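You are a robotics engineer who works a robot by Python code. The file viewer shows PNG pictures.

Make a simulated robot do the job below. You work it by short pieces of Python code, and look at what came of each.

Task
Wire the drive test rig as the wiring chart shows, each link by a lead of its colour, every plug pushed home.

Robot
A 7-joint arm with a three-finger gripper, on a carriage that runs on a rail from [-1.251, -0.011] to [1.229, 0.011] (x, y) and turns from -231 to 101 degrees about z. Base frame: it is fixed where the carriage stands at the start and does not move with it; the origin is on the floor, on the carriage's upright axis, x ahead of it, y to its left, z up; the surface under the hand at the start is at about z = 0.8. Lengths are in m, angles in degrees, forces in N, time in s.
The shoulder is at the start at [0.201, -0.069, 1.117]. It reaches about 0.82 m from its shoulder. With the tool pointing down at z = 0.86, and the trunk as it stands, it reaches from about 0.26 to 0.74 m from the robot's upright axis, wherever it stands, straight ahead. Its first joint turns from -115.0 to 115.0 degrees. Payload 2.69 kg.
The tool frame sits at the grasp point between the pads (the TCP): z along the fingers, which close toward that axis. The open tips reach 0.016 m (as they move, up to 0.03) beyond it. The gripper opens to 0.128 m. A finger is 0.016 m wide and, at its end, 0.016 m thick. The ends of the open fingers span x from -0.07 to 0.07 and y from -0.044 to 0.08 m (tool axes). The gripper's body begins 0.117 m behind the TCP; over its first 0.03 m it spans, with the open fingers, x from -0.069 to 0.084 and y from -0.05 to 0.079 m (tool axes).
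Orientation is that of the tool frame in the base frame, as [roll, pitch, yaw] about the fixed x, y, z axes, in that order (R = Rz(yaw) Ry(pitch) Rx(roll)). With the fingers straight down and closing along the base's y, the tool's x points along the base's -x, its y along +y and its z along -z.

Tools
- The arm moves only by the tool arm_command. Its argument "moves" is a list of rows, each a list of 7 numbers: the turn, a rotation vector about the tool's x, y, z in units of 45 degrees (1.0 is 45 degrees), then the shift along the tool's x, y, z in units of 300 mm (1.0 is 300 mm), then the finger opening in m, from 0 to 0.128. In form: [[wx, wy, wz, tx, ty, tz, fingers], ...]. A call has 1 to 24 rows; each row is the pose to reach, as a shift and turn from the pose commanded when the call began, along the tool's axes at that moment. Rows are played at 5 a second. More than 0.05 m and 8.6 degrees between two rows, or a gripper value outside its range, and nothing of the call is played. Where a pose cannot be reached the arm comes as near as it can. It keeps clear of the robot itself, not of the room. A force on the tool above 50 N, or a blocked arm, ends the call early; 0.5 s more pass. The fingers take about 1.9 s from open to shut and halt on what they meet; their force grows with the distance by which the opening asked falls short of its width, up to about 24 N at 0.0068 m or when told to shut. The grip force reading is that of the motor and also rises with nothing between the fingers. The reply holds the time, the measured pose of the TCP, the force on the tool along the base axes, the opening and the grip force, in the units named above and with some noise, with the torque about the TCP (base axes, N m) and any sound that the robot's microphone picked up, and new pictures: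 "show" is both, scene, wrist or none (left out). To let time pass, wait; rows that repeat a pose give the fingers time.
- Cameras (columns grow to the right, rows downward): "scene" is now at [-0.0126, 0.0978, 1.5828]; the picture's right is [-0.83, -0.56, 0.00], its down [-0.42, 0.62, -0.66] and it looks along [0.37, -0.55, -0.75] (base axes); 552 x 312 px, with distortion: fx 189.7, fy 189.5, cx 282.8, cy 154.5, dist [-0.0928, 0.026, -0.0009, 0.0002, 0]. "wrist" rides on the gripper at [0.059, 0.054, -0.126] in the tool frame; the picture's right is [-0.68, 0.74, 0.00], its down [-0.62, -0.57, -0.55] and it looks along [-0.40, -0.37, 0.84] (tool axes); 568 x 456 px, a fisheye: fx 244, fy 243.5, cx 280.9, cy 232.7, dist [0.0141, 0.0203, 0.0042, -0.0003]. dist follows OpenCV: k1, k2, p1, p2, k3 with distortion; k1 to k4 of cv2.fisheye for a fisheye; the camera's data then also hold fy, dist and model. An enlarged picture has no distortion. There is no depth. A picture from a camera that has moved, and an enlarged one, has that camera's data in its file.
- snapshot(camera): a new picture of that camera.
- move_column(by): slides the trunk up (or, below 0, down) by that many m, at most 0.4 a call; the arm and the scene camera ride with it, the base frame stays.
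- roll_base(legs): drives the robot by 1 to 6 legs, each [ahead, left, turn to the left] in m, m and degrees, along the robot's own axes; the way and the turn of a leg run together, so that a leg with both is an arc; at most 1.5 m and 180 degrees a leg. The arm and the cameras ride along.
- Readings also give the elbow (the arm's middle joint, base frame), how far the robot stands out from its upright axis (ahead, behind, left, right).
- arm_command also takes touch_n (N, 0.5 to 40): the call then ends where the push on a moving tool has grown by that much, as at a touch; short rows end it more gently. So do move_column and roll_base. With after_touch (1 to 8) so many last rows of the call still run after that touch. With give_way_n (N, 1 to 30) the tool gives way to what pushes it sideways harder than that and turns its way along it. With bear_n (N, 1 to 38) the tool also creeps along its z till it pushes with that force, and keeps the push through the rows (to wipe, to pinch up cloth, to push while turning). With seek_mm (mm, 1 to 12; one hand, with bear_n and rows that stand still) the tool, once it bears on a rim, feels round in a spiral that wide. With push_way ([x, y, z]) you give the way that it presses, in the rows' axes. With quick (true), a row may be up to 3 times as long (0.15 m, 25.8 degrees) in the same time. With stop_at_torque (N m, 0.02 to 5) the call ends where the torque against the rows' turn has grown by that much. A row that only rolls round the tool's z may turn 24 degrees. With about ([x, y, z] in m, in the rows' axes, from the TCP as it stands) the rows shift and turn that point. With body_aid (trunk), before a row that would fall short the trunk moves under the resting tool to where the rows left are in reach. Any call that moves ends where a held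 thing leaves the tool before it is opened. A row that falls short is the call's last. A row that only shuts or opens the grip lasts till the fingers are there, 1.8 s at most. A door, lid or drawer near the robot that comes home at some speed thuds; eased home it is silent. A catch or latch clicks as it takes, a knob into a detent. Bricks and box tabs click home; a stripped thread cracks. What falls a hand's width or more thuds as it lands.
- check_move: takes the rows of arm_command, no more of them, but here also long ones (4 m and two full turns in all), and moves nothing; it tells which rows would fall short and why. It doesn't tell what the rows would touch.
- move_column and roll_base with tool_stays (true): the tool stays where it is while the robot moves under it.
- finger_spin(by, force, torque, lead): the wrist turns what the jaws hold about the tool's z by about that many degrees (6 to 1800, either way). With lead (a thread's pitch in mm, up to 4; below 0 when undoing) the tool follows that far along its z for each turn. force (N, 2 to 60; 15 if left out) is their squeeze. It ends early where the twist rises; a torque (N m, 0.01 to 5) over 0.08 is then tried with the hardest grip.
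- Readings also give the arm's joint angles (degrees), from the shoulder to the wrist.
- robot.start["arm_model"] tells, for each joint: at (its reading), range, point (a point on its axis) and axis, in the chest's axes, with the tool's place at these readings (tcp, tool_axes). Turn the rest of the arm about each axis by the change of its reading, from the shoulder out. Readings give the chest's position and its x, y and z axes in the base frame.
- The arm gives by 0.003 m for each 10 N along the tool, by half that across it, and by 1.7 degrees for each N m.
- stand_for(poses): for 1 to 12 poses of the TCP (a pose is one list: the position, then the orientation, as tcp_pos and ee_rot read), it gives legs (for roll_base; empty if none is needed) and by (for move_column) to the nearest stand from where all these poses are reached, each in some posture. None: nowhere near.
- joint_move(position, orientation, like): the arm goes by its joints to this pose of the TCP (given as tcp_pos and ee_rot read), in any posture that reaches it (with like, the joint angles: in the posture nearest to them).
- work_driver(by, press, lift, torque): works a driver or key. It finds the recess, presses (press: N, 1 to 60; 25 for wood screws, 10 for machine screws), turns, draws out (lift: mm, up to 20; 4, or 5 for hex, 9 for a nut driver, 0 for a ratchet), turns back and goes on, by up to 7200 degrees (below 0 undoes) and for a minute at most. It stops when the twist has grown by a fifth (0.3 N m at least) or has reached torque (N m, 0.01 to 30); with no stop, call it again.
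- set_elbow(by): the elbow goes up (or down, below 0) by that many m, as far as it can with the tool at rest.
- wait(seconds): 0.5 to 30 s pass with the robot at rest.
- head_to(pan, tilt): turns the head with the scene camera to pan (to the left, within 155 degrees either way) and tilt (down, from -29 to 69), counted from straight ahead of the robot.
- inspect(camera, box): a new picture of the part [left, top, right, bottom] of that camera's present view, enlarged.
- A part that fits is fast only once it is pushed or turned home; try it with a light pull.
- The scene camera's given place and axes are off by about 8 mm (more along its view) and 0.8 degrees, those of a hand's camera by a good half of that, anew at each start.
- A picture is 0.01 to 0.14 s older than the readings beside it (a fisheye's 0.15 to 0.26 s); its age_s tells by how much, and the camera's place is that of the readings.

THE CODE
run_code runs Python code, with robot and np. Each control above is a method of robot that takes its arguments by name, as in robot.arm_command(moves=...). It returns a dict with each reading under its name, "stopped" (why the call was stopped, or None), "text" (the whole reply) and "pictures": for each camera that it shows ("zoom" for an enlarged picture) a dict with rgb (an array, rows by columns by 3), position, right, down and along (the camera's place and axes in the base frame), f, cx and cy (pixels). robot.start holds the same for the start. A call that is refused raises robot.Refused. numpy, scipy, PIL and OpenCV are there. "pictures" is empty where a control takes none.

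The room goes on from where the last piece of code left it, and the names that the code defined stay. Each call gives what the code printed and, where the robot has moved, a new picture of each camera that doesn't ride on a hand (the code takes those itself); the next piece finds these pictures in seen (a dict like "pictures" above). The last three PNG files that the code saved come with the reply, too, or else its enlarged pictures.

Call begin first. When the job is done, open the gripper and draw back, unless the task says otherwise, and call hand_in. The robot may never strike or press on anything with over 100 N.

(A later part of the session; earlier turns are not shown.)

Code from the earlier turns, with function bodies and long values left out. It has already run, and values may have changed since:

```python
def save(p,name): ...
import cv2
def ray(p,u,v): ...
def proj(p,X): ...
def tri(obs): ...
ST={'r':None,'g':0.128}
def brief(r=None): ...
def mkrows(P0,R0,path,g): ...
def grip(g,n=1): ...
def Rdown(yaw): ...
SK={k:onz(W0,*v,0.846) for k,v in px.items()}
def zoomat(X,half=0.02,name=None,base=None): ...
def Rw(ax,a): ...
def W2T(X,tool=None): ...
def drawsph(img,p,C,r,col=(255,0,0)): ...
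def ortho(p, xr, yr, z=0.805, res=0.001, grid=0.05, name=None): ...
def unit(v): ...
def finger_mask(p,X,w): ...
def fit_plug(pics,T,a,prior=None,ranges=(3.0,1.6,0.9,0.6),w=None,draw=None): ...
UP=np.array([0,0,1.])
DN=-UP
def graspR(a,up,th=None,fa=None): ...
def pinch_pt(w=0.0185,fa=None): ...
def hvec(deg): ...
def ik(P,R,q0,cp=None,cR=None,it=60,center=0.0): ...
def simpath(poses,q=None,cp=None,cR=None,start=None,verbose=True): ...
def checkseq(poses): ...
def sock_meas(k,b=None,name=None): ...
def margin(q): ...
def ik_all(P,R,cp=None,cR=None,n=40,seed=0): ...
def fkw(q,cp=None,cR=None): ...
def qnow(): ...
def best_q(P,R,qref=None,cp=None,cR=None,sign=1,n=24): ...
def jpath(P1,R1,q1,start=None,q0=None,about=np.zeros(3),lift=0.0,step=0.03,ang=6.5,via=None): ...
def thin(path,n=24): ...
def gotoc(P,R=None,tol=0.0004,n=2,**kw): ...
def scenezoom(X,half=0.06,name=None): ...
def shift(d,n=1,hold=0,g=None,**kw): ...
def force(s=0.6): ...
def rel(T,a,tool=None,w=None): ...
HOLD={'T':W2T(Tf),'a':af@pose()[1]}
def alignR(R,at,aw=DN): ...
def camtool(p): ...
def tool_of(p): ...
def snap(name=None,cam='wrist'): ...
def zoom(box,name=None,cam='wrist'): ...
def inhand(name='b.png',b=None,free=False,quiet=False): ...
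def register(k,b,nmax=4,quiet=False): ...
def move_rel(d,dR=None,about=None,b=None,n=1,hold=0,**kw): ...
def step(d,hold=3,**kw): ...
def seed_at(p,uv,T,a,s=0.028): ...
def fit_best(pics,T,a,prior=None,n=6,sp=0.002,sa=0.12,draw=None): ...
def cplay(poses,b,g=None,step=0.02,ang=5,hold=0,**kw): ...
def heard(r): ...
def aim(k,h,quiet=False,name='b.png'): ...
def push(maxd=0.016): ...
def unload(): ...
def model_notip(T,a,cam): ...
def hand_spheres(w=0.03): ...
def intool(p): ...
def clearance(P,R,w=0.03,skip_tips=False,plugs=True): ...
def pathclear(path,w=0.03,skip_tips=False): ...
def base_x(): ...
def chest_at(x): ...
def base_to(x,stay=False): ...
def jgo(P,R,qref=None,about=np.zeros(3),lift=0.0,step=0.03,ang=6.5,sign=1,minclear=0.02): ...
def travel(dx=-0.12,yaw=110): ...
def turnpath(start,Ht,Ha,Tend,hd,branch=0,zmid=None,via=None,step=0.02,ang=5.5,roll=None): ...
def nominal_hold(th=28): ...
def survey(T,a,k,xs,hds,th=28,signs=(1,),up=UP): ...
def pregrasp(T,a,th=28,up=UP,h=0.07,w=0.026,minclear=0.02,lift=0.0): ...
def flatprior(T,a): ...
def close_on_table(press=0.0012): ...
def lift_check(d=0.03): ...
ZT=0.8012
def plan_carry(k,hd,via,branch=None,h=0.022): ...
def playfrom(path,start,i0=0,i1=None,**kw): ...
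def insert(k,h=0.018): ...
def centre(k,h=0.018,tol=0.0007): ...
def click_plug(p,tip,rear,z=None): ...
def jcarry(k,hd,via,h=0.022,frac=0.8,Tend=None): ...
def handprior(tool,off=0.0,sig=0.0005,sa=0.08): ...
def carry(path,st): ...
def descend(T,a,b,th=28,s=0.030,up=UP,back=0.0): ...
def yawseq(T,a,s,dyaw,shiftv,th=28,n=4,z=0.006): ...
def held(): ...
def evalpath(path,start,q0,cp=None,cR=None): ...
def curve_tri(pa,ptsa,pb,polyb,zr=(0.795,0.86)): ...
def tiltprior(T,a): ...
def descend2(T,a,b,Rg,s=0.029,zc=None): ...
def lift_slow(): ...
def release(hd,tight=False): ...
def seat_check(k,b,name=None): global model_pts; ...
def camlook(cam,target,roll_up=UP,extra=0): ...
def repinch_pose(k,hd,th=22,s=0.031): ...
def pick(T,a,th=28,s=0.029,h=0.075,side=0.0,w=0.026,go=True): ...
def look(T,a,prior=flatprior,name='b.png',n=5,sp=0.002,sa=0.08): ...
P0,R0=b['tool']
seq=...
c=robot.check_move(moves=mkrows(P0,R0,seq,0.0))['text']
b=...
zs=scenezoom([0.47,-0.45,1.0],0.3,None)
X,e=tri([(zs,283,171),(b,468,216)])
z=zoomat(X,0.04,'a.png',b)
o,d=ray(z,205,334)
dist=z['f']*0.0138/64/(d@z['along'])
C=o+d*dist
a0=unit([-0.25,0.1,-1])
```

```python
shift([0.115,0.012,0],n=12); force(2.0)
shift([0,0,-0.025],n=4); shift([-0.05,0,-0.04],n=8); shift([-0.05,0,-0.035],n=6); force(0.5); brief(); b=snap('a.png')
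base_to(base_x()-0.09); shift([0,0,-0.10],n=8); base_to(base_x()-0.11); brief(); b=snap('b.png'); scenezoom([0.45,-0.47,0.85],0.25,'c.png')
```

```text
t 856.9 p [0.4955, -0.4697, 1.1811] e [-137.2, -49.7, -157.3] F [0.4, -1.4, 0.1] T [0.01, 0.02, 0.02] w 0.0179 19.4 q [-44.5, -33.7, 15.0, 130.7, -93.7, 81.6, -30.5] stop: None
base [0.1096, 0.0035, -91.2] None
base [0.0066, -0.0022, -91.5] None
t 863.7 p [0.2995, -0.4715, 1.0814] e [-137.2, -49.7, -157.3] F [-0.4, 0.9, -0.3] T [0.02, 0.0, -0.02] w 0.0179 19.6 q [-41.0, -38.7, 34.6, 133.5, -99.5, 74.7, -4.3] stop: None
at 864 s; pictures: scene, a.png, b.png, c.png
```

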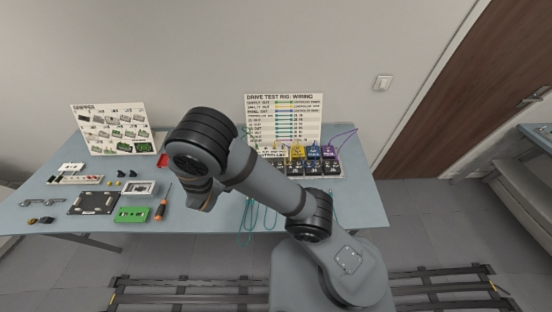

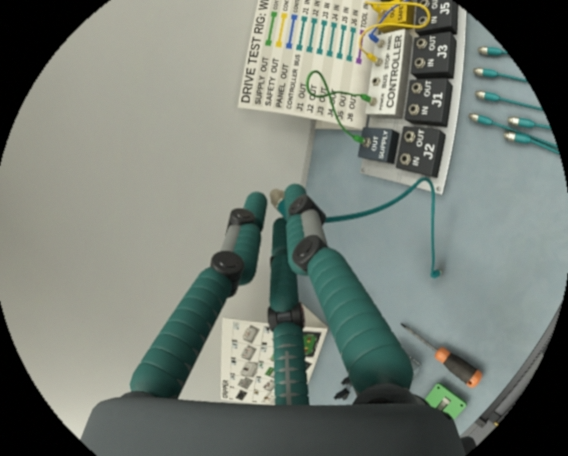

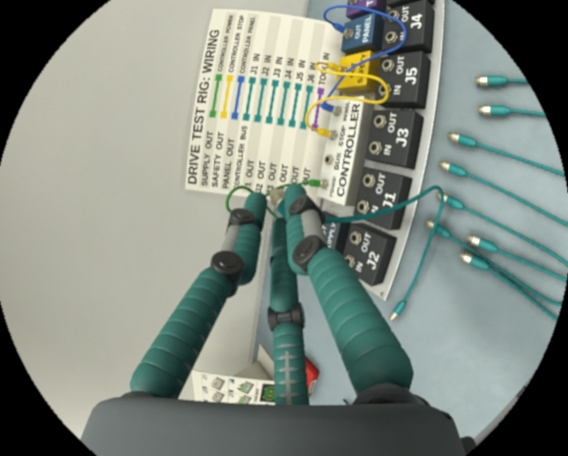

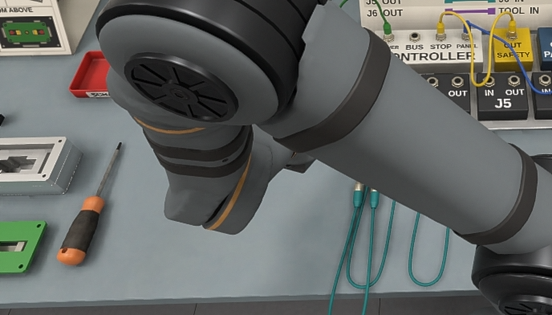

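```python
print(click_plug(b,(393,319),(403,302)))
inhand('b.png',b); st=b['tool']; res={}
for hd in (-100,-115,-130):
    path,ro=turnpath(st,HOLD['T'],HOLD['a'],SK['J1IN']+[0,0,0.025],hd,0 if False else -1,via=[[0.31,-0.56,0.97],[0.313,-0.585,0.91]])
    if abs(ro)>300: path,ro=turnpath(st,HOLD['T'],HOLD['a'],SK['J1IN']+[0,0,0.025],hd,0,via=[[0.31,-0.56,0.97],[0.313,-0.585,0.91]])
    m,qs=evalpath(path,st,qnow()); print(hd,round(ro),m,len(path),np.round(qs[-1]),pathclear(path,0.019)); res[hd,'t']=path
    m,res[hd,'j']=jcarry('J1IN',hd,[[0.31,-0.56,0.97],[0.313,-0.585,0.91]],h=0.025,frac=0.9)
```

```text
(array([ 0.4821, -0.4865,  0.8085]), array([ 0.9943, -0.1068,  0.    ]))
pinch 28.6 mm from tip, axis offset (A,side,z) [-1.3  0.1  0.7] mm, theta 29.2, side angle 0.7 {'n': 41, 'inl': 38, 'med': 0.046}
-100 -173 3 37 [-18. -36.  53. 104. -80.  32. 150.] (np.float64(0.036), 'rig', 36)
hd -100 margin 15 n 32 clear (np.float64(0.036), 'rig', 31) [ -9. -48.  55.  98. -73.  35. 144.]
  plug axis [[-0.4, -0.9, -0.0], [-0.6, -0.8, -0.2], [-0.7, -0.5, -0.5], [-0.6, -0.2, -0.8], [-0.3, -0.0, -1.0], [-0.0, -0.0, -1.0]]
-115 -188 2 37 [-22. -32.  57.  93. -64.  43. 142.] (np.float64(0.036), 'rig', 36)
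hd -115 margin 16 n 34 clear (np.float64(0.036), 'rig', 33) [-18. -38.  57.  91. -63.  44. 140.]
  plug axis [[-0.4, -0.9, -0.0], [-0.7, -0.7, -0.3], [-0.8, -0.4, -0.5], [-0.6, -0.1, -0.8], [-0.3, 0.0, -1.0], [0.0, -0.0, -1.0]]
-130 -203 1 43 [-26. -28.  62.  80. -56.  56. 137.] (np.float64(0.036), 'rig', 42)
hd -130 margin 16 n 35 clear (np.float64(0.036), 'rig', 34) [-25. -29.  62.  80. -56.  57. 137.]
  plug axis [[-0.4, -0.9, 0.0], [-0.7, -0.7, -0.2], [-0.8, -0.3, -0.5], [-0.7, -0.1, -0.7], [-0.3, 0.1, -0.9], [-0.0, 0.0, -1.0]]
at 864 s; pictures: b.png
```

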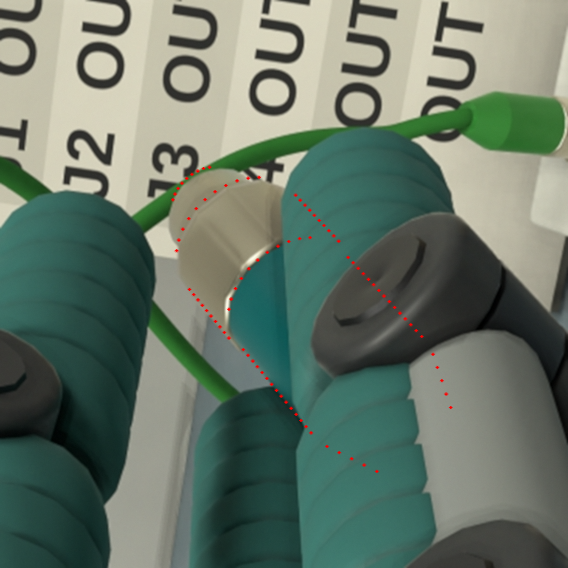

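```python
path=res[-100,'j']
if carry(path,st):
    b=snap('a.png'); inhand('b.png',b); scenezoom([0.38,-0.52,0.85],0.22,'c.png')
```

```text
t 871.9 p [0.3176, -0.5751, 0.9209] e [165.0, 25.2, 47.2] F [0.7, 0.5, -0.2] T [0.0, -0.02, 0.05] w 0.0179 19.5 q [-9.7, -46.2, 53.6, 99.3, -72.5, 34.2, 142.7] stop: None
pinch 28.9 mm from tip, axis offset (A,side,z) [-1.7 -0.   1. ] mm, theta 29.5, side angle -0.6 {'n': 38, 'inl': 35, 'med': 0.018}
at 873 s; pictures: scene, a.png, b.png, c.png
```

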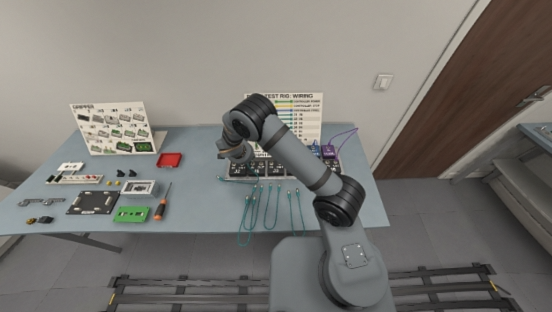

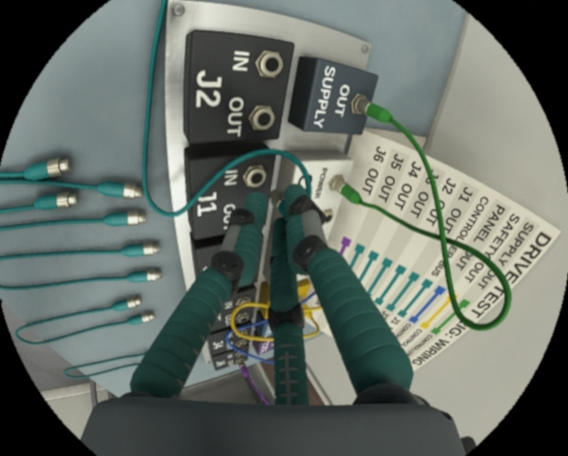

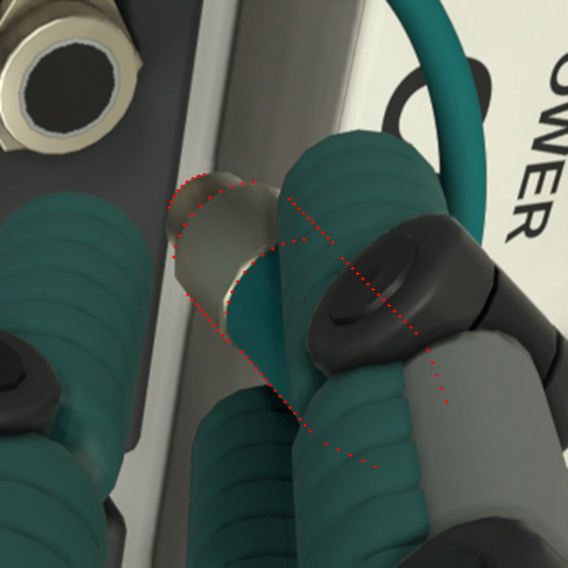

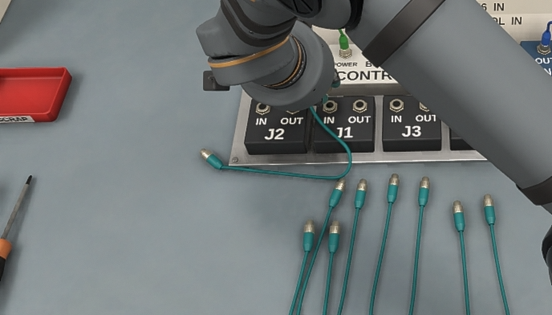

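```python
if insert('J1IN'):
    release(-100); move_rel([0.03,0.03,0.05],n=4); force(); b=snap('a.png'); ortho(b,(0.15,0.65),(-0.7,-0.3),z=0.808,name='c.png')
```

```text
pinch 28.9 mm from tip, axis offset (A,side,z) [-1.6 -0.   0.9] mm, theta 29.4, side angle -0.6 {'n': 38, 'inl': 35, 'med': 0.02}
reg ['J1IN', 'J2OUT', 'J2IN', 'CBUS'] d [-0.08  1.69  0.29] res 1.7
tip error mm [-0.33 -3.81  9.26] tilt [-1.1  0.6] {'n': 38, 'inl': 35, 'med': 0.02}
tip error mm [-0.39  1.08  0.09] tilt [0.1 0.2] {'n': 41, 'inl': 41, 'med': 0.014}
tip error mm [0.7  0.05 0.18] tilt [0.  0.2] {'n': 42, 'inl': 41, 'med': 0.011}
touch stopped in row 9:  [0.9, -0.2, 1.1]
push [-1.8, 0.0, 11.7] [-0.24, 0.06, -0.02] [] 
   10 [-0.72, 0.02, 8.87] [-0.16, 0.03, -0.03] 0.0179 ['heard: snap']
   12 [-1.38, 0.07, 11.86] [-0.26, 0.13, -0.04] 0.0179 []
   14 [-1.18, 0.4, 14.5] [-0.3, 0.1, -0.01] 0.0179 []
unloaded [ 1.5 -0.8 -0.1]
pull [1.05, 0.69, -3.63]
t 893.9 p [0.3251, -0.5167, 0.953] e [164.0, 25.0, 46.4] F [0.4, -0.4, -0.5] T [-0.01, 0.01, -0.01] w 0.0338 0.0 q [-7.6, -56.9, 45.9, 107.2, -70.3, 37.7, 147.4] stop: None
at 896 s; pictures: scene, b.png, a.png, c.png
```

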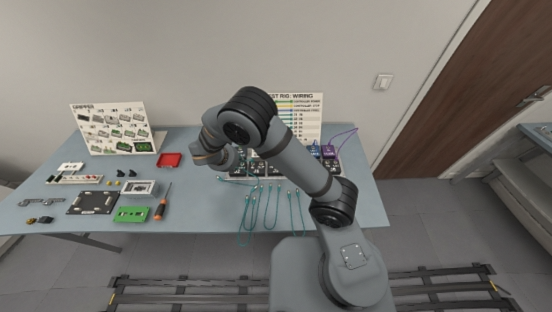

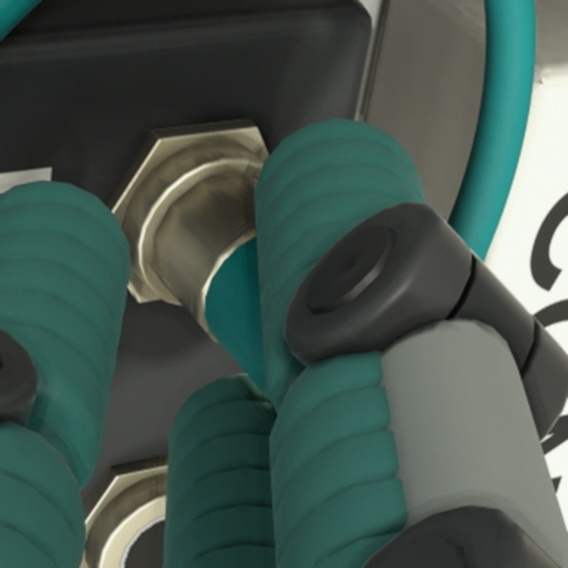

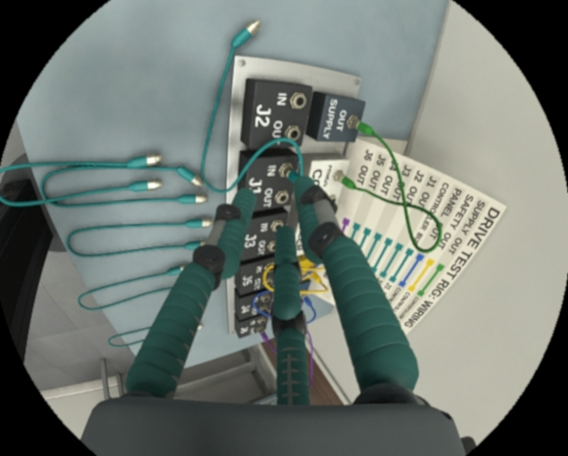

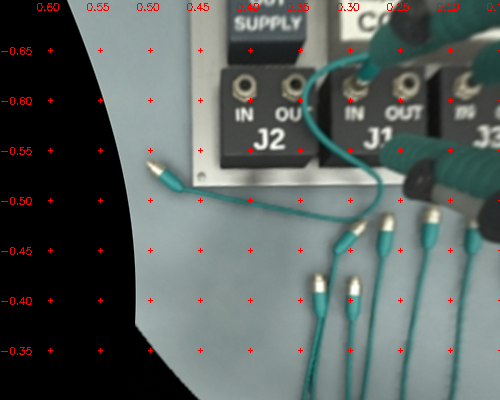

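```python
T,a=click_plug(b,(258,22),(233,46)); print(T,a); T,a,b=look(T,a,flatprior,n=6,sp=0.003)
jgo([0.30,-0.45,1.06],Rw([1,0,0],10)@Rdown(90)); base_to(0.58)
aa=unit([a[0],a[1],0]); Rg=graspR(aa,UP,28); print(clearance(T-a*0.029-Rg@pinch_pt(0.026)+[0,0,0.002],Rg,0.026), clearance(T-a*0.029-Rg@pinch_pt(0.026)+[0,0,0.002],Rg,0.026,True))
b=pick(T,a)
if b: save(b,'a.png')
```

```text
[ 0.502  -0.5381  0.8085] [ 0.7801 -0.6257  0.    ]
plug [ 0.502  -0.5387  0.8083] [ 0.7732 -0.6342  0.0011] {'n': 101, 'inl': 99, 'med': 0.034} moved [-0.1 -0.6 -0.2]
jgo n 10 q [-12. -33.  32.  93. -13.  74.  19.] err 0.0 margin 38 clear (np.float64(0.133), 'plugs', 0) ymin -0.483
base [0.5762, 0.005, -91.5] None
(np.float64(-0.0005216045810552405), 'rig') (np.float64(0.019104423767251546), 'table')
jgo n 24 q [ 35.  13.  72. 120.  67.  71.  -4.] err 0.0002 margin 27 clear (np.float64(0.041), 'rig', 23) ymin -0.51
plug [ 0.5039 -0.5401  0.8099] [ 0.7774 -0.629   0.0037] {'n': 93, 'inl': 91, 'med': 0.019} moved [ 1.9 -1.4  1.6]
touch: stopped in row 13: [1.2, -1.5, 1.8] pinch 28.9 mm from tip, axis offset (A,side,z) [-2.1 -0.1  1.2] mm, theta 28.8, side angle -0.2 {'n': 50, 'inl': 48, 'med': 0.016} pinch z 0.8104
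closed 0.0179 18.9 [0.1, 1.7, 4.0]
t 920.5 p [0.4683, -0.5122, 0.8564] e [-137.2, -50.0, -89.3] F [0.0, -0.1, 0.7] T [-0.01, -0.02, 0.01] w 0.0179 19.2 q [32.7, 16.3, 81.3, 111.7, 66.0, 70.6, -4.5] stop: None
pinch 28.7 mm from tip, axis offset (A,side,z) [-1.5  0.   0.8] mm, theta 29.1, side angle -0.6 {'n': 44, 'inl': 43, 'med': 0.03}
at 921 s; pictures: scene, b.png, a.png
```

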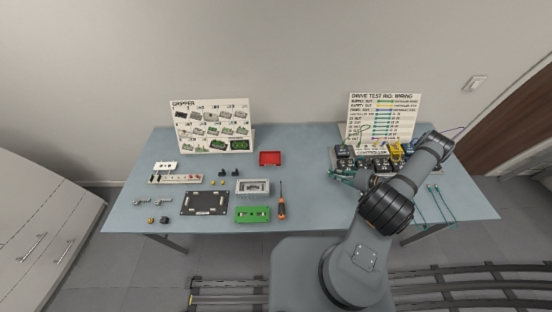

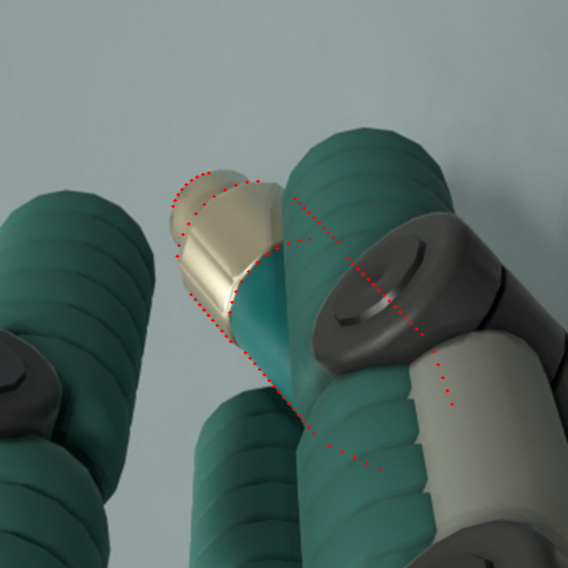

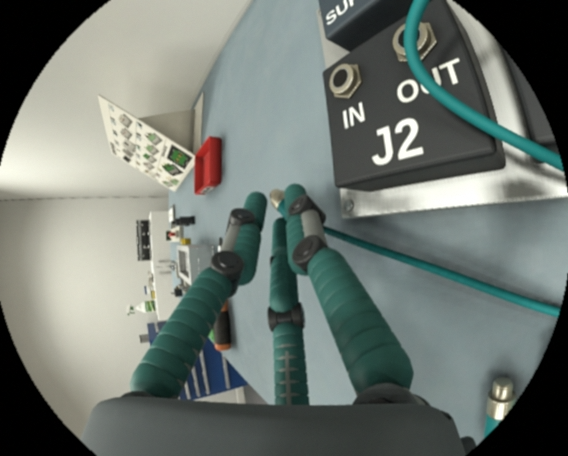

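```python
shift([0,0.02,0.06],n=5); b=snap(); st=b['tool']
m,path=plan_carry('CBUS',-75,[[0.38,-0.50,0.93],[0.25,-0.52,0.935],[0.245,-0.62,0.92],[0.249,-0.685,0.905]],h=0.03)
if m<=12: m,path=jcarry('CBUS',-75,[[0.38,-0.50,0.93],[0.25,-0.52,0.935],[0.245,-0.62,0.92],[0.249,-0.685,0.905]],h=0.03)
if m>12 and carry(path,st):
    b=snap('a.png'); inhand('b.png',b); scenezoom([0.3,-0.58,0.87],0.22,'c.png')
```

```text
branch -1 roll -217 margin -99 n 45 clear (np.float64(0.025), 'plugs', 44) [ 15.  27.  65.  69.  31.  44. 172.]
branch 0 roll 143 margin 3 n 35 clear (np.float64(0.025), 'plugs', 34) [ 26.  12.  63.  73.  34.  40. -70.]
hd -75 margin 24 n 31 clear (np.float64(0.025), 'plugs', 30) [ 34.   1.  63.  74.  35.  38. -68.]
  plug axis [[0.8, -0.6, -0.0], [0.9, -0.3, -0.2], [0.8, -0.0, -0.5], [0.5, 0.1, -0.8], [0.1, 0.0, -1.0], [0.0, -0.0, -1.0]]
t 929.6 p [0.247, -0.6759, 0.9248] e [164.3, 24.3, 71.1] F [-0.5, 0.3, 0.6] T [0.03, -0.01, -0.02] w 0.0179 19.2 q [32.5, 3.1, 62.2, 75.2, 35.6, 37.8, -68.3] stop: None
pinch 28.3 mm from tip, axis offset (A,side,z) [-1.4  0.1  0.8] mm, theta 29.4, side angle 0.2 {'n': 41, 'inl': 40, 'med': 0.015}
at 930 s; pictures: scene, a.png, b.png, c.png
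```

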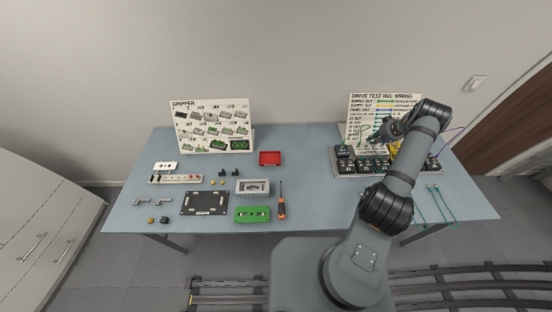

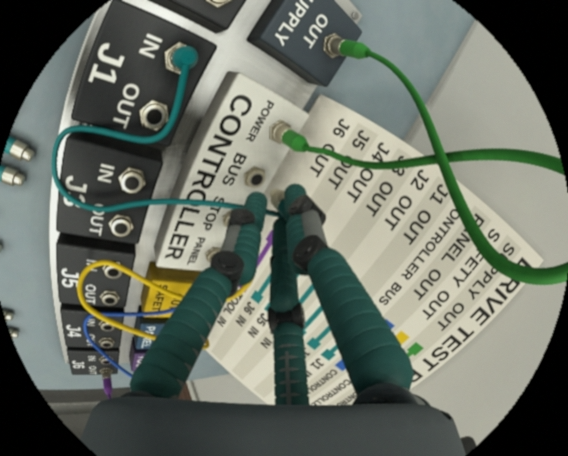

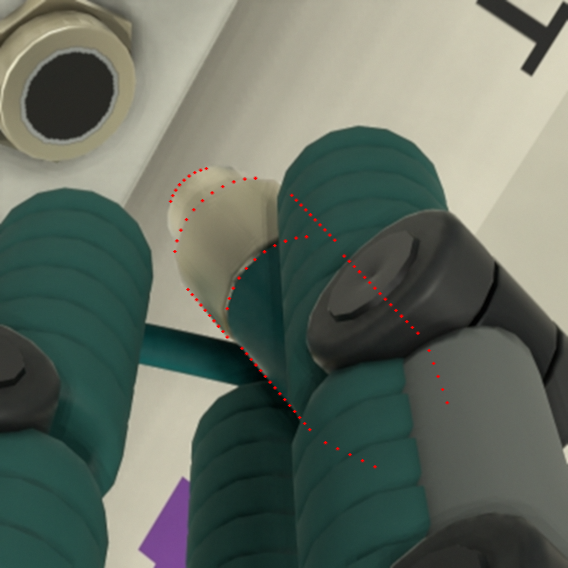

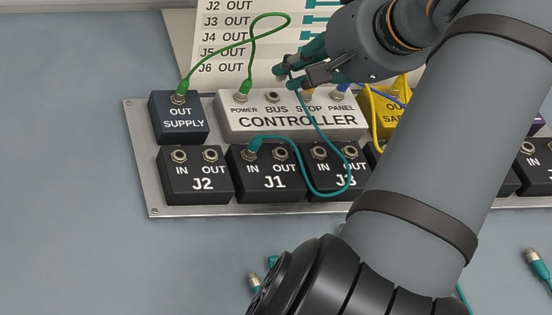

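```python
if insert('CBUS'):
    release(-75); move_rel([0.0,0.05,0.05],n=4); force(1.0); b=snap('a.png'); 
    move_rel([0.0,0.08,0.03],n=4); force(); scenezoom([0.25,-0.58,0.87],0.22,'c.png')
```

```text
pinch 28.3 mm from tip, axis offset (A,side,z) [-1.4  0.1  0.8] mm, theta 29.4, side angle 0.2 {'n': 40, 'inl': 39, 'med': 0.017}
reg ['CBUS', 'J1OUT', 'J3IN', 'J3OUT'] d [-1.04 -0.43 -0.78] res 2.0
tip error mm [ 3.72  0.05 14.03] tilt [0.5 0.8] {'n': 40, 'inl': 39, 'med': 0.017}
tip error mm [ 0.55 -0.25  0.48] tilt [0.3 0.8] {'n': 41, 'inl': 40, 'med': 0.018}
touch stopped in row 9:  [0.3, 0.0, 0.8]
push [1.8, -0.2, 10.7] [-0.2, -0.09, 0.04] [] 
   10 [1.41, 0.13, 12.06] [-0.22, -0.14, 0.04] 0.0185 []
   12 [1.37, 1.33, 9.94] [-0.1, -0.08, 0.04] 0.0185 ['heard: snap']
   14 [2.39, 0.36, 12.3] [-0.25, -0.13, 0.04] 0.0185 []
   16 [2.7, 1.16, 14.58] [-0.23, -0.14, 0.05] 0.0185 []
unloaded [-0.8 -0.9  0.2]
pull [-0.16, -0.22, -4.06]
t 951.1 p [0.2284, -0.6229, 0.9547] e [164.1, 24.4, 71.2] F [0.5, 0.2, 0.0] T [-0.01, -0.01, 0.03] w 0.0338 0.1 q [35.6, 5.3, 53.2, 87.8, 39.5, 38.1, -77.7] stop: None
at 955 s; pictures: scene, b.png, a.png, c.png
```

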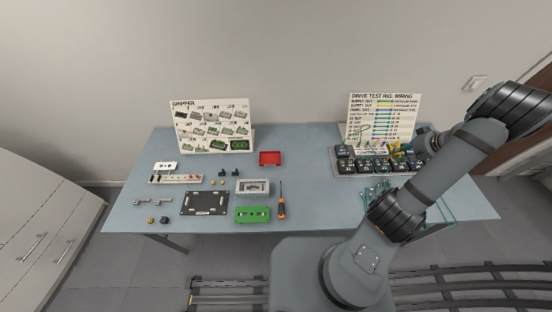

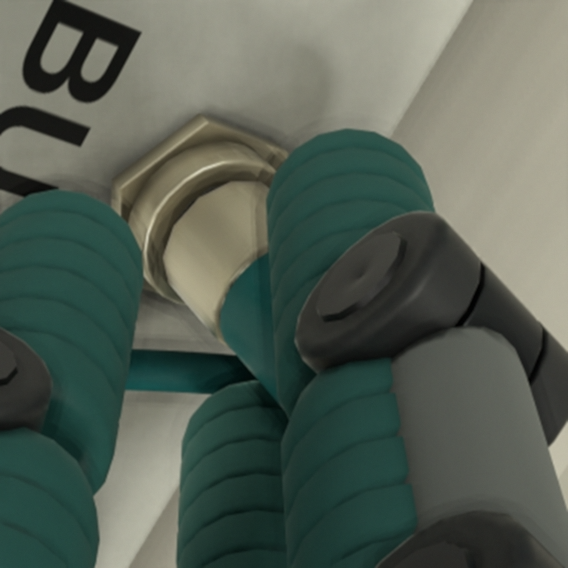

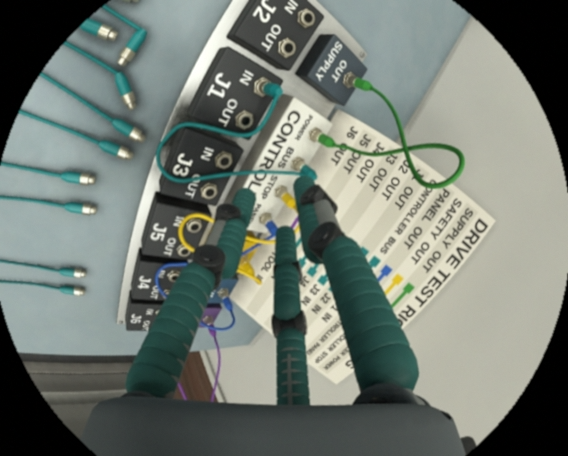

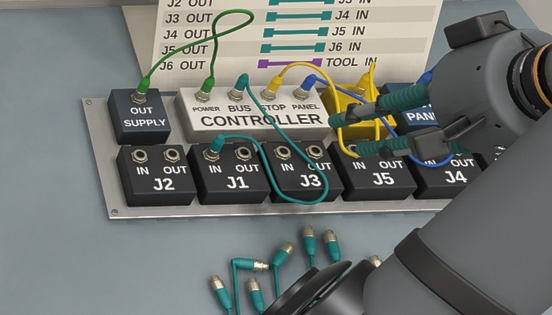

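```python
jgo([0.40,-0.46,1.08],Rw([1,0,0],10)@Rdown(110)); base_to(0.3); grip(0.128)
jgo([0.23,-0.615,1.09],Rw([1,0,0],22)@Rdown(132)); force(); b=snap(); z=zoomat([0.24,-0.55,0.85],0.12,None,b); print(z['position'])
ortho(z,(0.11,0.37),(-0.66,-0.42),z=0.848,res=0.0004,grid=0.05,name='a.png'); zT1=z; bT=b
ortho(b,(0.05,0.5),(-0.55,-0.18),z=0.808,res=0.0008,name='c.png')
jgo([0.04,-0.615,1.09],Rw([1,0,0],22)@Rdown(132)); force(); b=snap(); z=zoomat([0.04,-0.58,0.85],0.12,None,b); print(z['position'])
ortho(z,(-0.1,0.18),(-0.68,-0.50),z=0.848,res=0.0004,grid=0.05,name='b.png'); zT2=z
```

```text
jgo n 9 q [ 23.  -6.  19. 110. -24.  71. -57.] err 0.0 margin 33 clear (np.float64(0.156), 'plugs', 0) ymin -0.489
base [0.3001, 0.0032, -91.6] None
no IK
[ 0.1598 -0.4108  1.2263]
no IK
[ 0.1598 -0.4108  1.2263]
at 964 s; pictures: scene, a.png, c.png, b.png
```

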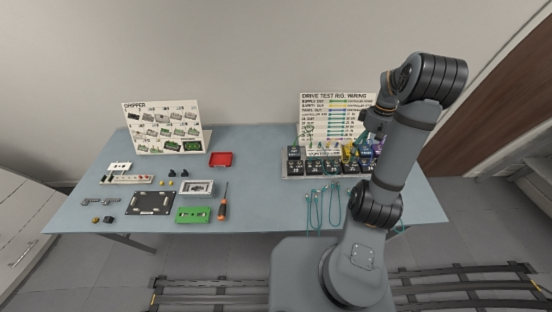

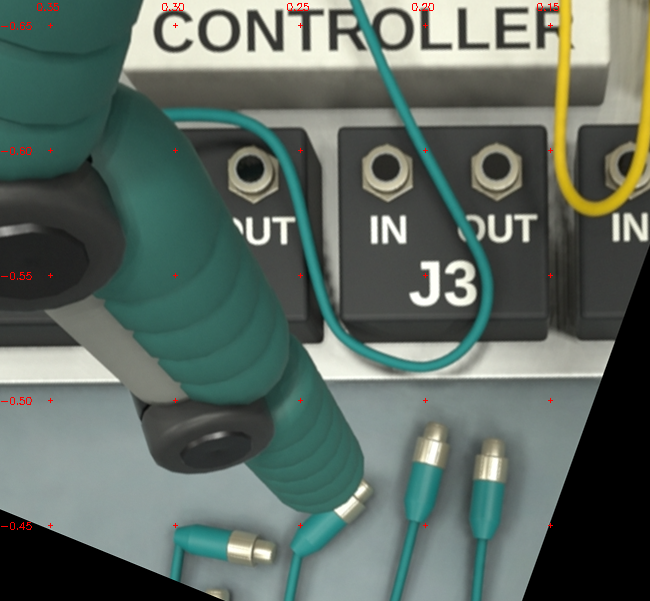

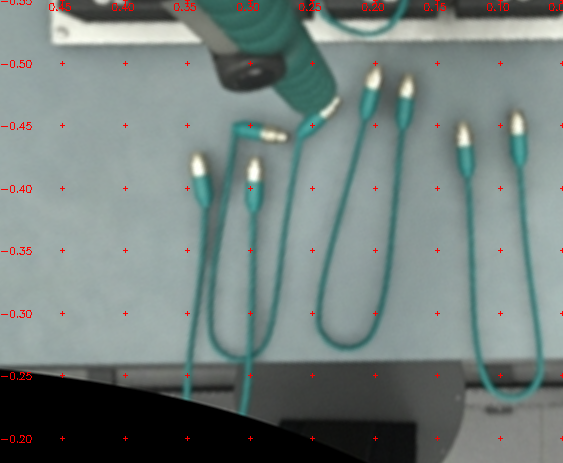

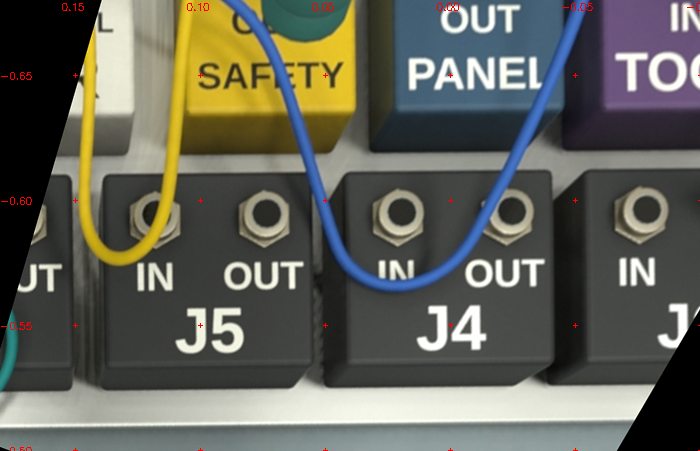

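```python
T,a=np.array([0.343,-0.43,0.8085]),unit([0.18,-1,0])
T,a,b=look(T,a,flatprior,n=6,sp=0.003)
grip(0.026); base_to(-0.05); jgo([0.12,-0.45,1.06],Rw([1,0,0],10)@Rdown(110))
pregrasp(T,a,h=0.075); brief(); b=snap('a.png'); zoomat([0.31,-0.28,0.805],0.05,'c.png',b)
```

```text
plug [ 0.3431 -0.4296  0.8076] [ 0.1611 -0.9869 -0.0068] {'n': 105, 'inl': 103, 'med': 0.03} moved [ 0.1  0.4 -0.9]
base [-0.0416, 0.0003, -91.8] None
jgo n 12 q [-12. -16.  19. 116. -12.  64. -15.] err 0.0 margin 24 clear (np.float64(0.19), 'plugs', 3) ymin -0.465
jgo n 23 q [ -35.  -69.   72.  122. -116.   73.   26.] err 0.0002 margin 25 clear (np.float64(0.074), 'table', 22) ymin -0.446
t 976.2 p [0.3363, -0.3848, 0.8998] e [-136.9, -49.3, -131.6] F [-0.6, -0.1, -0.9] T [0.03, 0.03, 0.01] w 0.0263 0.0 q [-33.3, -69.7, 72.3, 121.4, -115.8, 73.0, 25.8] stop: None
at 976 s; pictures: scene, b.png, a.png, c.png
```

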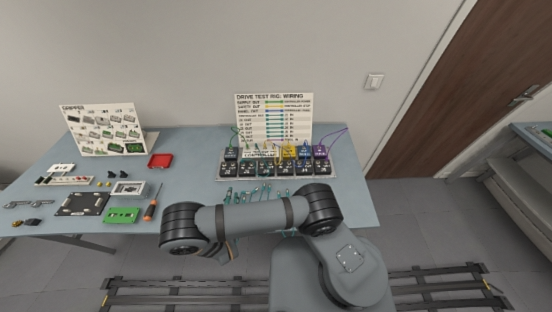

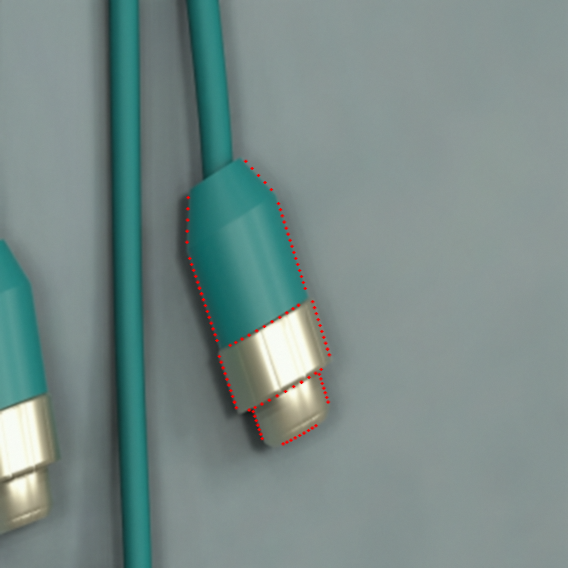

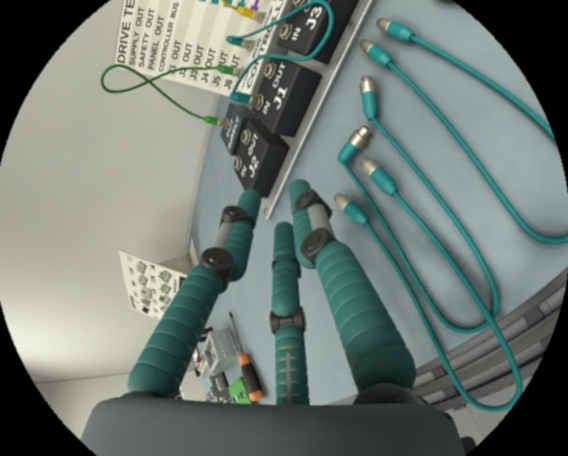

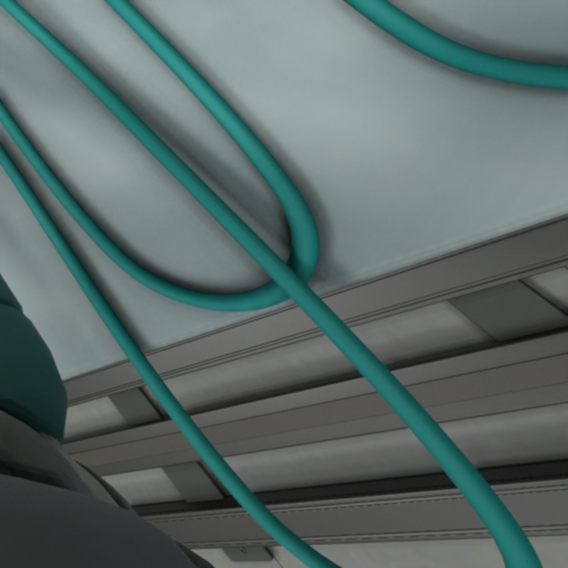

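```python
def nudge(T,a,d,s=0.024,zc=0.0145,th=28):
    b=snap(); w=ST['g']; aa=unit([a[0],a[1],0]); Rg=graspR(aa,UP,th); C=T-aa*s; C[2]=ZT+zc; Pg=C-Rg@pinch_pt(w)
    cplay([(Pg+UP*0.03,Rg),(Pg,Rg)],b,step=0.008,touch_n=4)
    move_rel(d,n=8,touch_n=4); move_rel(-unit(d)*0.002); move_rel([0,0,0.065],n=5); force(0.5)
T,a,b=look(T,a,flatprior,n=4)
nudge(T,a,[0.028,0.003,0]); T=T+[0.024,0.003,0]; T,a,b=look(T,a,flatprior,n=10,sp=0.003,sa=0.15); save(b,'a.png')
```

```text
plug [ 0.3429 -0.4284  0.8087] [ 0.1504 -0.9886  0.0048] {'n': 93, 'inl': 92, 'med': 0.032} moved [-0.3  1.2  1.1]
plug [ 0.3703 -0.4237  0.809 ] [ 0.3829 -0.9237  0.0112] {'n': 94, 'inl': 93, 'med': 0.018} moved [3.4 1.7 0.3]
at 984 s; pictures: scene, b.png, a.png
```

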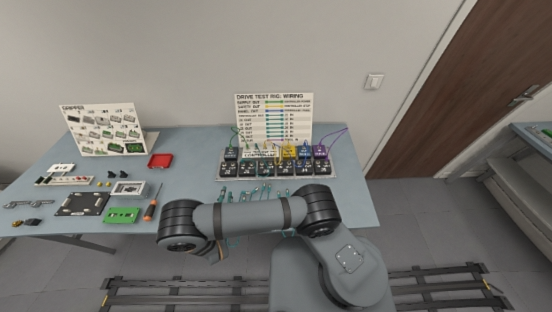

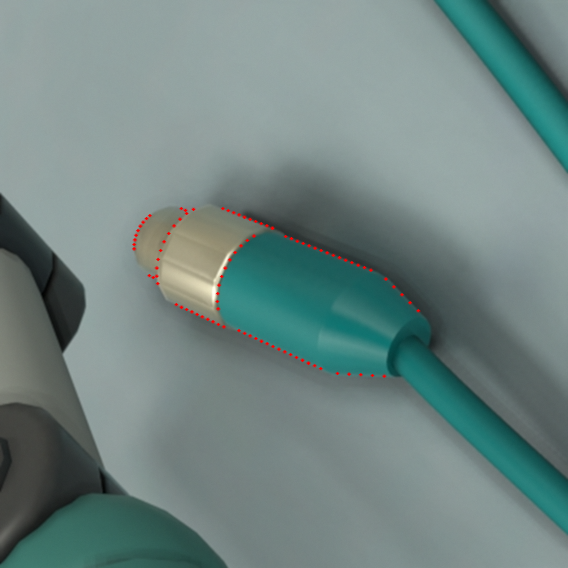

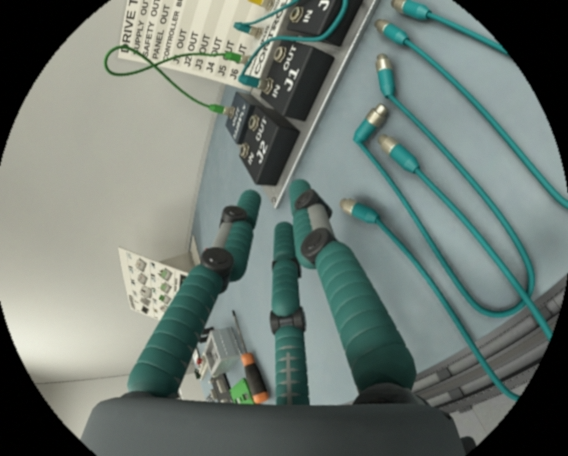

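```python
base_to(-0.12,stay=True)
b=pick(T,a)
if b:
    P0,R0=b['tool']; aw=R0@HOLD['a']; R1=Rw(UP,-np.degrees(np.arctan2(aw[0],-aw[1]))-10)@R0
    seq=[(np.array([0.35,-0.42,1.0]),R1),(np.array([0.32,-0.43,1.15]),R1),(np.array([0.31,-0.43,1.33]),R1)]
    qs,w=simpath(seq,start=b['tool']); c=robot.check_move(moves=mkrows(P0,R0,seq,0.0))['text']; print(c)
    if 'every row' in c:
        cplay(seq,b,step=0.02); force(2.0); brief(); b=snap('a.png'); scenezoom([0.3,-0.42,0.9],0.2,'c.png')
```

```text
base [-0.1195, -0.0025, -91.6] None
jgo n 3 q [ -33.  -67.   73.  112. -127.   75.   14.] err 0.0001 margin 35 clear (np.float64(0.075), 'table', 2) ymin -0.385
plug [ 0.3675 -0.4234  0.8093] [ 0.3791 -0.9254  0.0035] {'n': 95, 'inl': 94, 'med': 0.031} moved [-2.8  0.3  0.3]
touch: stopped in row 13: [-0.2, 0.0, 0.8] pinch 29.8 mm from tip, axis offset (A,side,z) [-2.5 -0.4  1.4] mm, theta 28.7, side angle 0.3 {'n': 47, 'inl': 46, 'med': 0.024} pinch z 0.8105
closed 0.0183 23.2 [-2.0, 0.3, 4.9]
t 1000.2 p [0.3532, -0.3815, 0.8547] e [-136.2, -49.8, -119.1] F [1.4, -0.7, -0.1] T [0.0, -0.01, -0.02] w 0.0183 23.5 q [-33.2, -66.6, 81.6, 104.0, -128.1, 75.2, 15.3] stop: None
pinch 28.6 mm from tip, axis offset (A,side,z) [-1.3 -0.   0.7] mm, theta 28.2, side angle 0.1 {'n': 44, 'inl': 43, 'med': 0.016}
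[-49. -42.  61.  94. -93.  81. -20.] 0.0
[-47. -42.  35. 104. -92.  88. -39.] 0.0
[-55. -31.  16.  87. -96. 106. -79.] 0.0
every row is in reach
t 1008.6 p [0.3102, -0.4329, 1.3307] e [-136.5, -49.8, -151.0] F [0.6, -0.6, -0.5] T [0.04, -0.01, 0.0] w 0.0183 23.1 q [-54.9, -31.4, 16.8, 86.1, -95.7, 106.6, -80.3] stop: None
at 1009 s; pictures: scene, b.png, a.png, c.png
```

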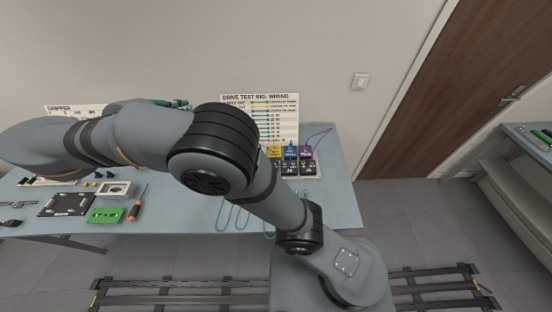

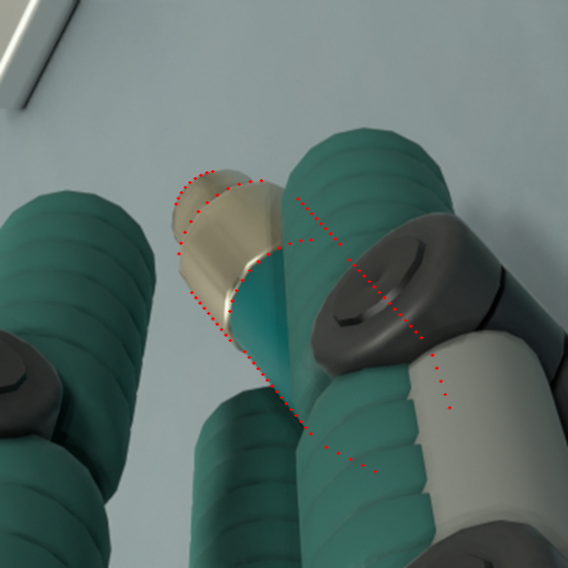

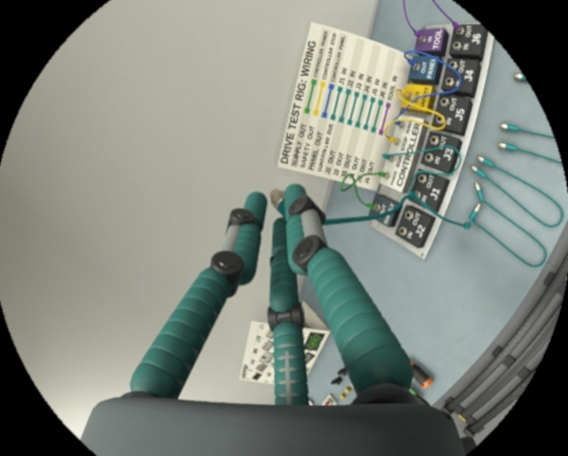

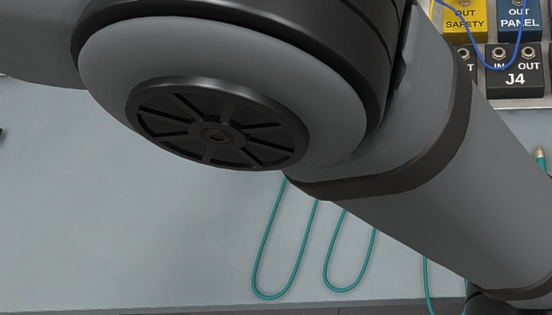

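```python
def dangle_fit(b,uv=None,name='a.png'):
    P=b['tool'][0]; best=None
    X0=P+[0.005,-0.003,-0.45]
    z=zoomat(X0,0.05,None,b)
    im=z['rgb'].astype(int); m=((im[...,1]-im[...,0]>35)&(im[...,2]-im[...,0]>30)).astype(np.uint8)
    dt=cv2.distanceTransform(m,cv2.DIST_L2,5); 
    yy,xx=np.mgrid[:dt.shape[0],:dt.shape[1]]; c=proj(z,X0)[0]; sc=dt*np.exp(-0.5*(np.hypot(xx-c[0],yy-c[1])/200)**2); v,u=np.unravel_index(sc.argmax(),sc.shape)
    o,d=ray(z,u,v); dist=z['f']*0.0069/dt[v,u]/(d@z['along']); C=o+d*dist
    T,a,inf=fit_best([z],C+DN*0.032,DN,lambda T,a:[a[0]/0.1,a[1]/0.1],n=8,sp=0.002,sa=0.08,draw=name); print('dangling',T,a,inf,'below TCP',np.round(T-P,3)); return T
base_to(base_x()+0.33); shift([0,-0.03,0],n=4); force(2.5); b=snap('c.png'); Td=dangle_fit(b); brief()
```

```text
base [0.2125, 0.0005, -91.8] None
dangling [ 0.649  -0.4567  0.8786] [-0.0077  0.0144 -0.9999] {'n': 78, 'inl': 71, 'med': 0.03} below TCP [ 0.004  0.001 -0.449]
t 1016.1 p [0.6462, -0.4577, 1.3293] e [-136.5, -50.0, -150.7] F [0.2, -0.2, -0.9] T [-0.01, 0.0, 0.01] w 0.0183 23.2 q [-52.3, -30.0, 18.3, 83.9, -94.4, 102.3, -80.6] stop: None
at 1016 s; pictures: scene, c.png, a.png
```

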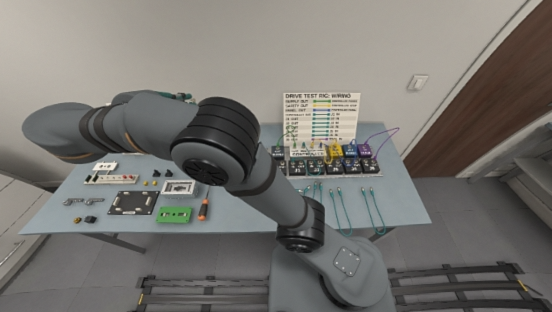

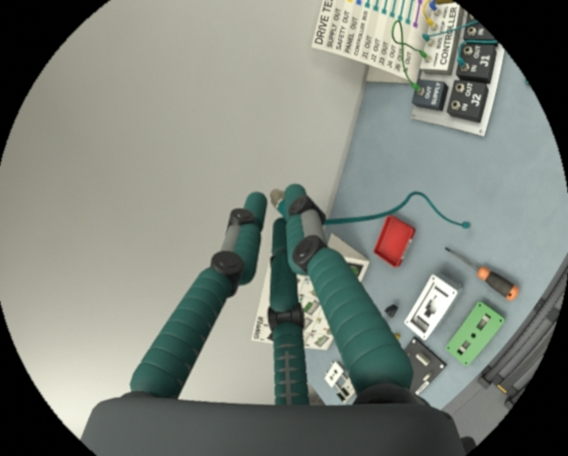

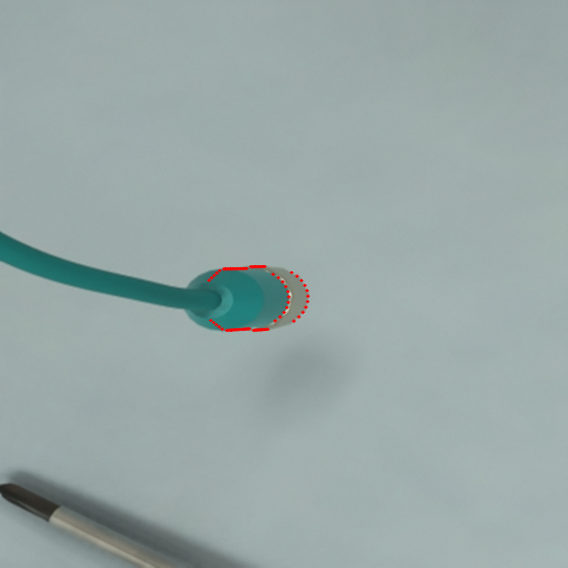

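```python
def lay(Td,sgn=-1):
    shift([0,0,-(Td[2]-ZT-0.003)],n=8); shift([0.05*sgn,0,-0.04],n=8); shift([0.05*sgn,0,-0.035],n=6); shift([0,0,-0.115],n=9); force(0.5)
lay(Td); base_to(base_x()-0.12); brief(); b=snap('a.png'); inhand('b.png',b); st=b['tool']
m,path=jcarry('J2IN',-100,[[0.415,-0.56,0.97],[0.411,-0.585,0.91]],h=0.025,frac=0.9)
if m>12 and carry(path,st):
    b=snap('a.png'); inhand('b.png',b); scenezoom([0.45,-0.52,0.85],0.22,'c.png')
```

```text
base [0.0965, 0.0005, -91.5] None
t 1027.5 p [0.4288, -0.4575, 1.0663] e [-136.5, -49.9, -150.8] F [0.1, 0.1, -0.1] T [0.02, 0.01, 0.01] w 0.0183 22.8 q [-33.2, -54.2, 38.8, 127.9, -98.9, 75.7, -5.9] stop: None
pinch 28.8 mm from tip, axis offset (A,side,z) [-1.3 -0.   0.7] mm, theta 28.5, side angle -0.4 {'n': 46, 'inl': 45, 'med': 0.012}
hd -100 margin 21 n 32 clear (np.float64(0.036), 'rig', 31) [  2. -61.  57.  89. -63.  39. 133.]
  plug axis [[-0.2, -1.0, -0.0], [-0.5, -0.8, -0.2], [-0.7, -0.6, -0.5], [-0.6, -0.2, -0.8], [-0.3, -0.1, -1.0], [-0.0, 0.0, -1.0]]
t 1035.5 p [0.4172, -0.5712, 0.9192] e [164.7, 24.0, 47.1] F [-0.2, -0.4, 0.5] T [-0.01, 0.02, -0.01] w 0.018 23.3 q [3.0, -62.0, 57.6, 87.9, -61.6, 39.0, 130.9] stop: None
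pinch 28.6 mm from tip, axis offset (A,side,z) [-1.4  0.   0.8] mm, theta 28.8, side angle -0.8 {'n': 45, 'inl': 45, 'med': 0.014}
at 1035 s; pictures: scene, a.png, b.png, c.png
```

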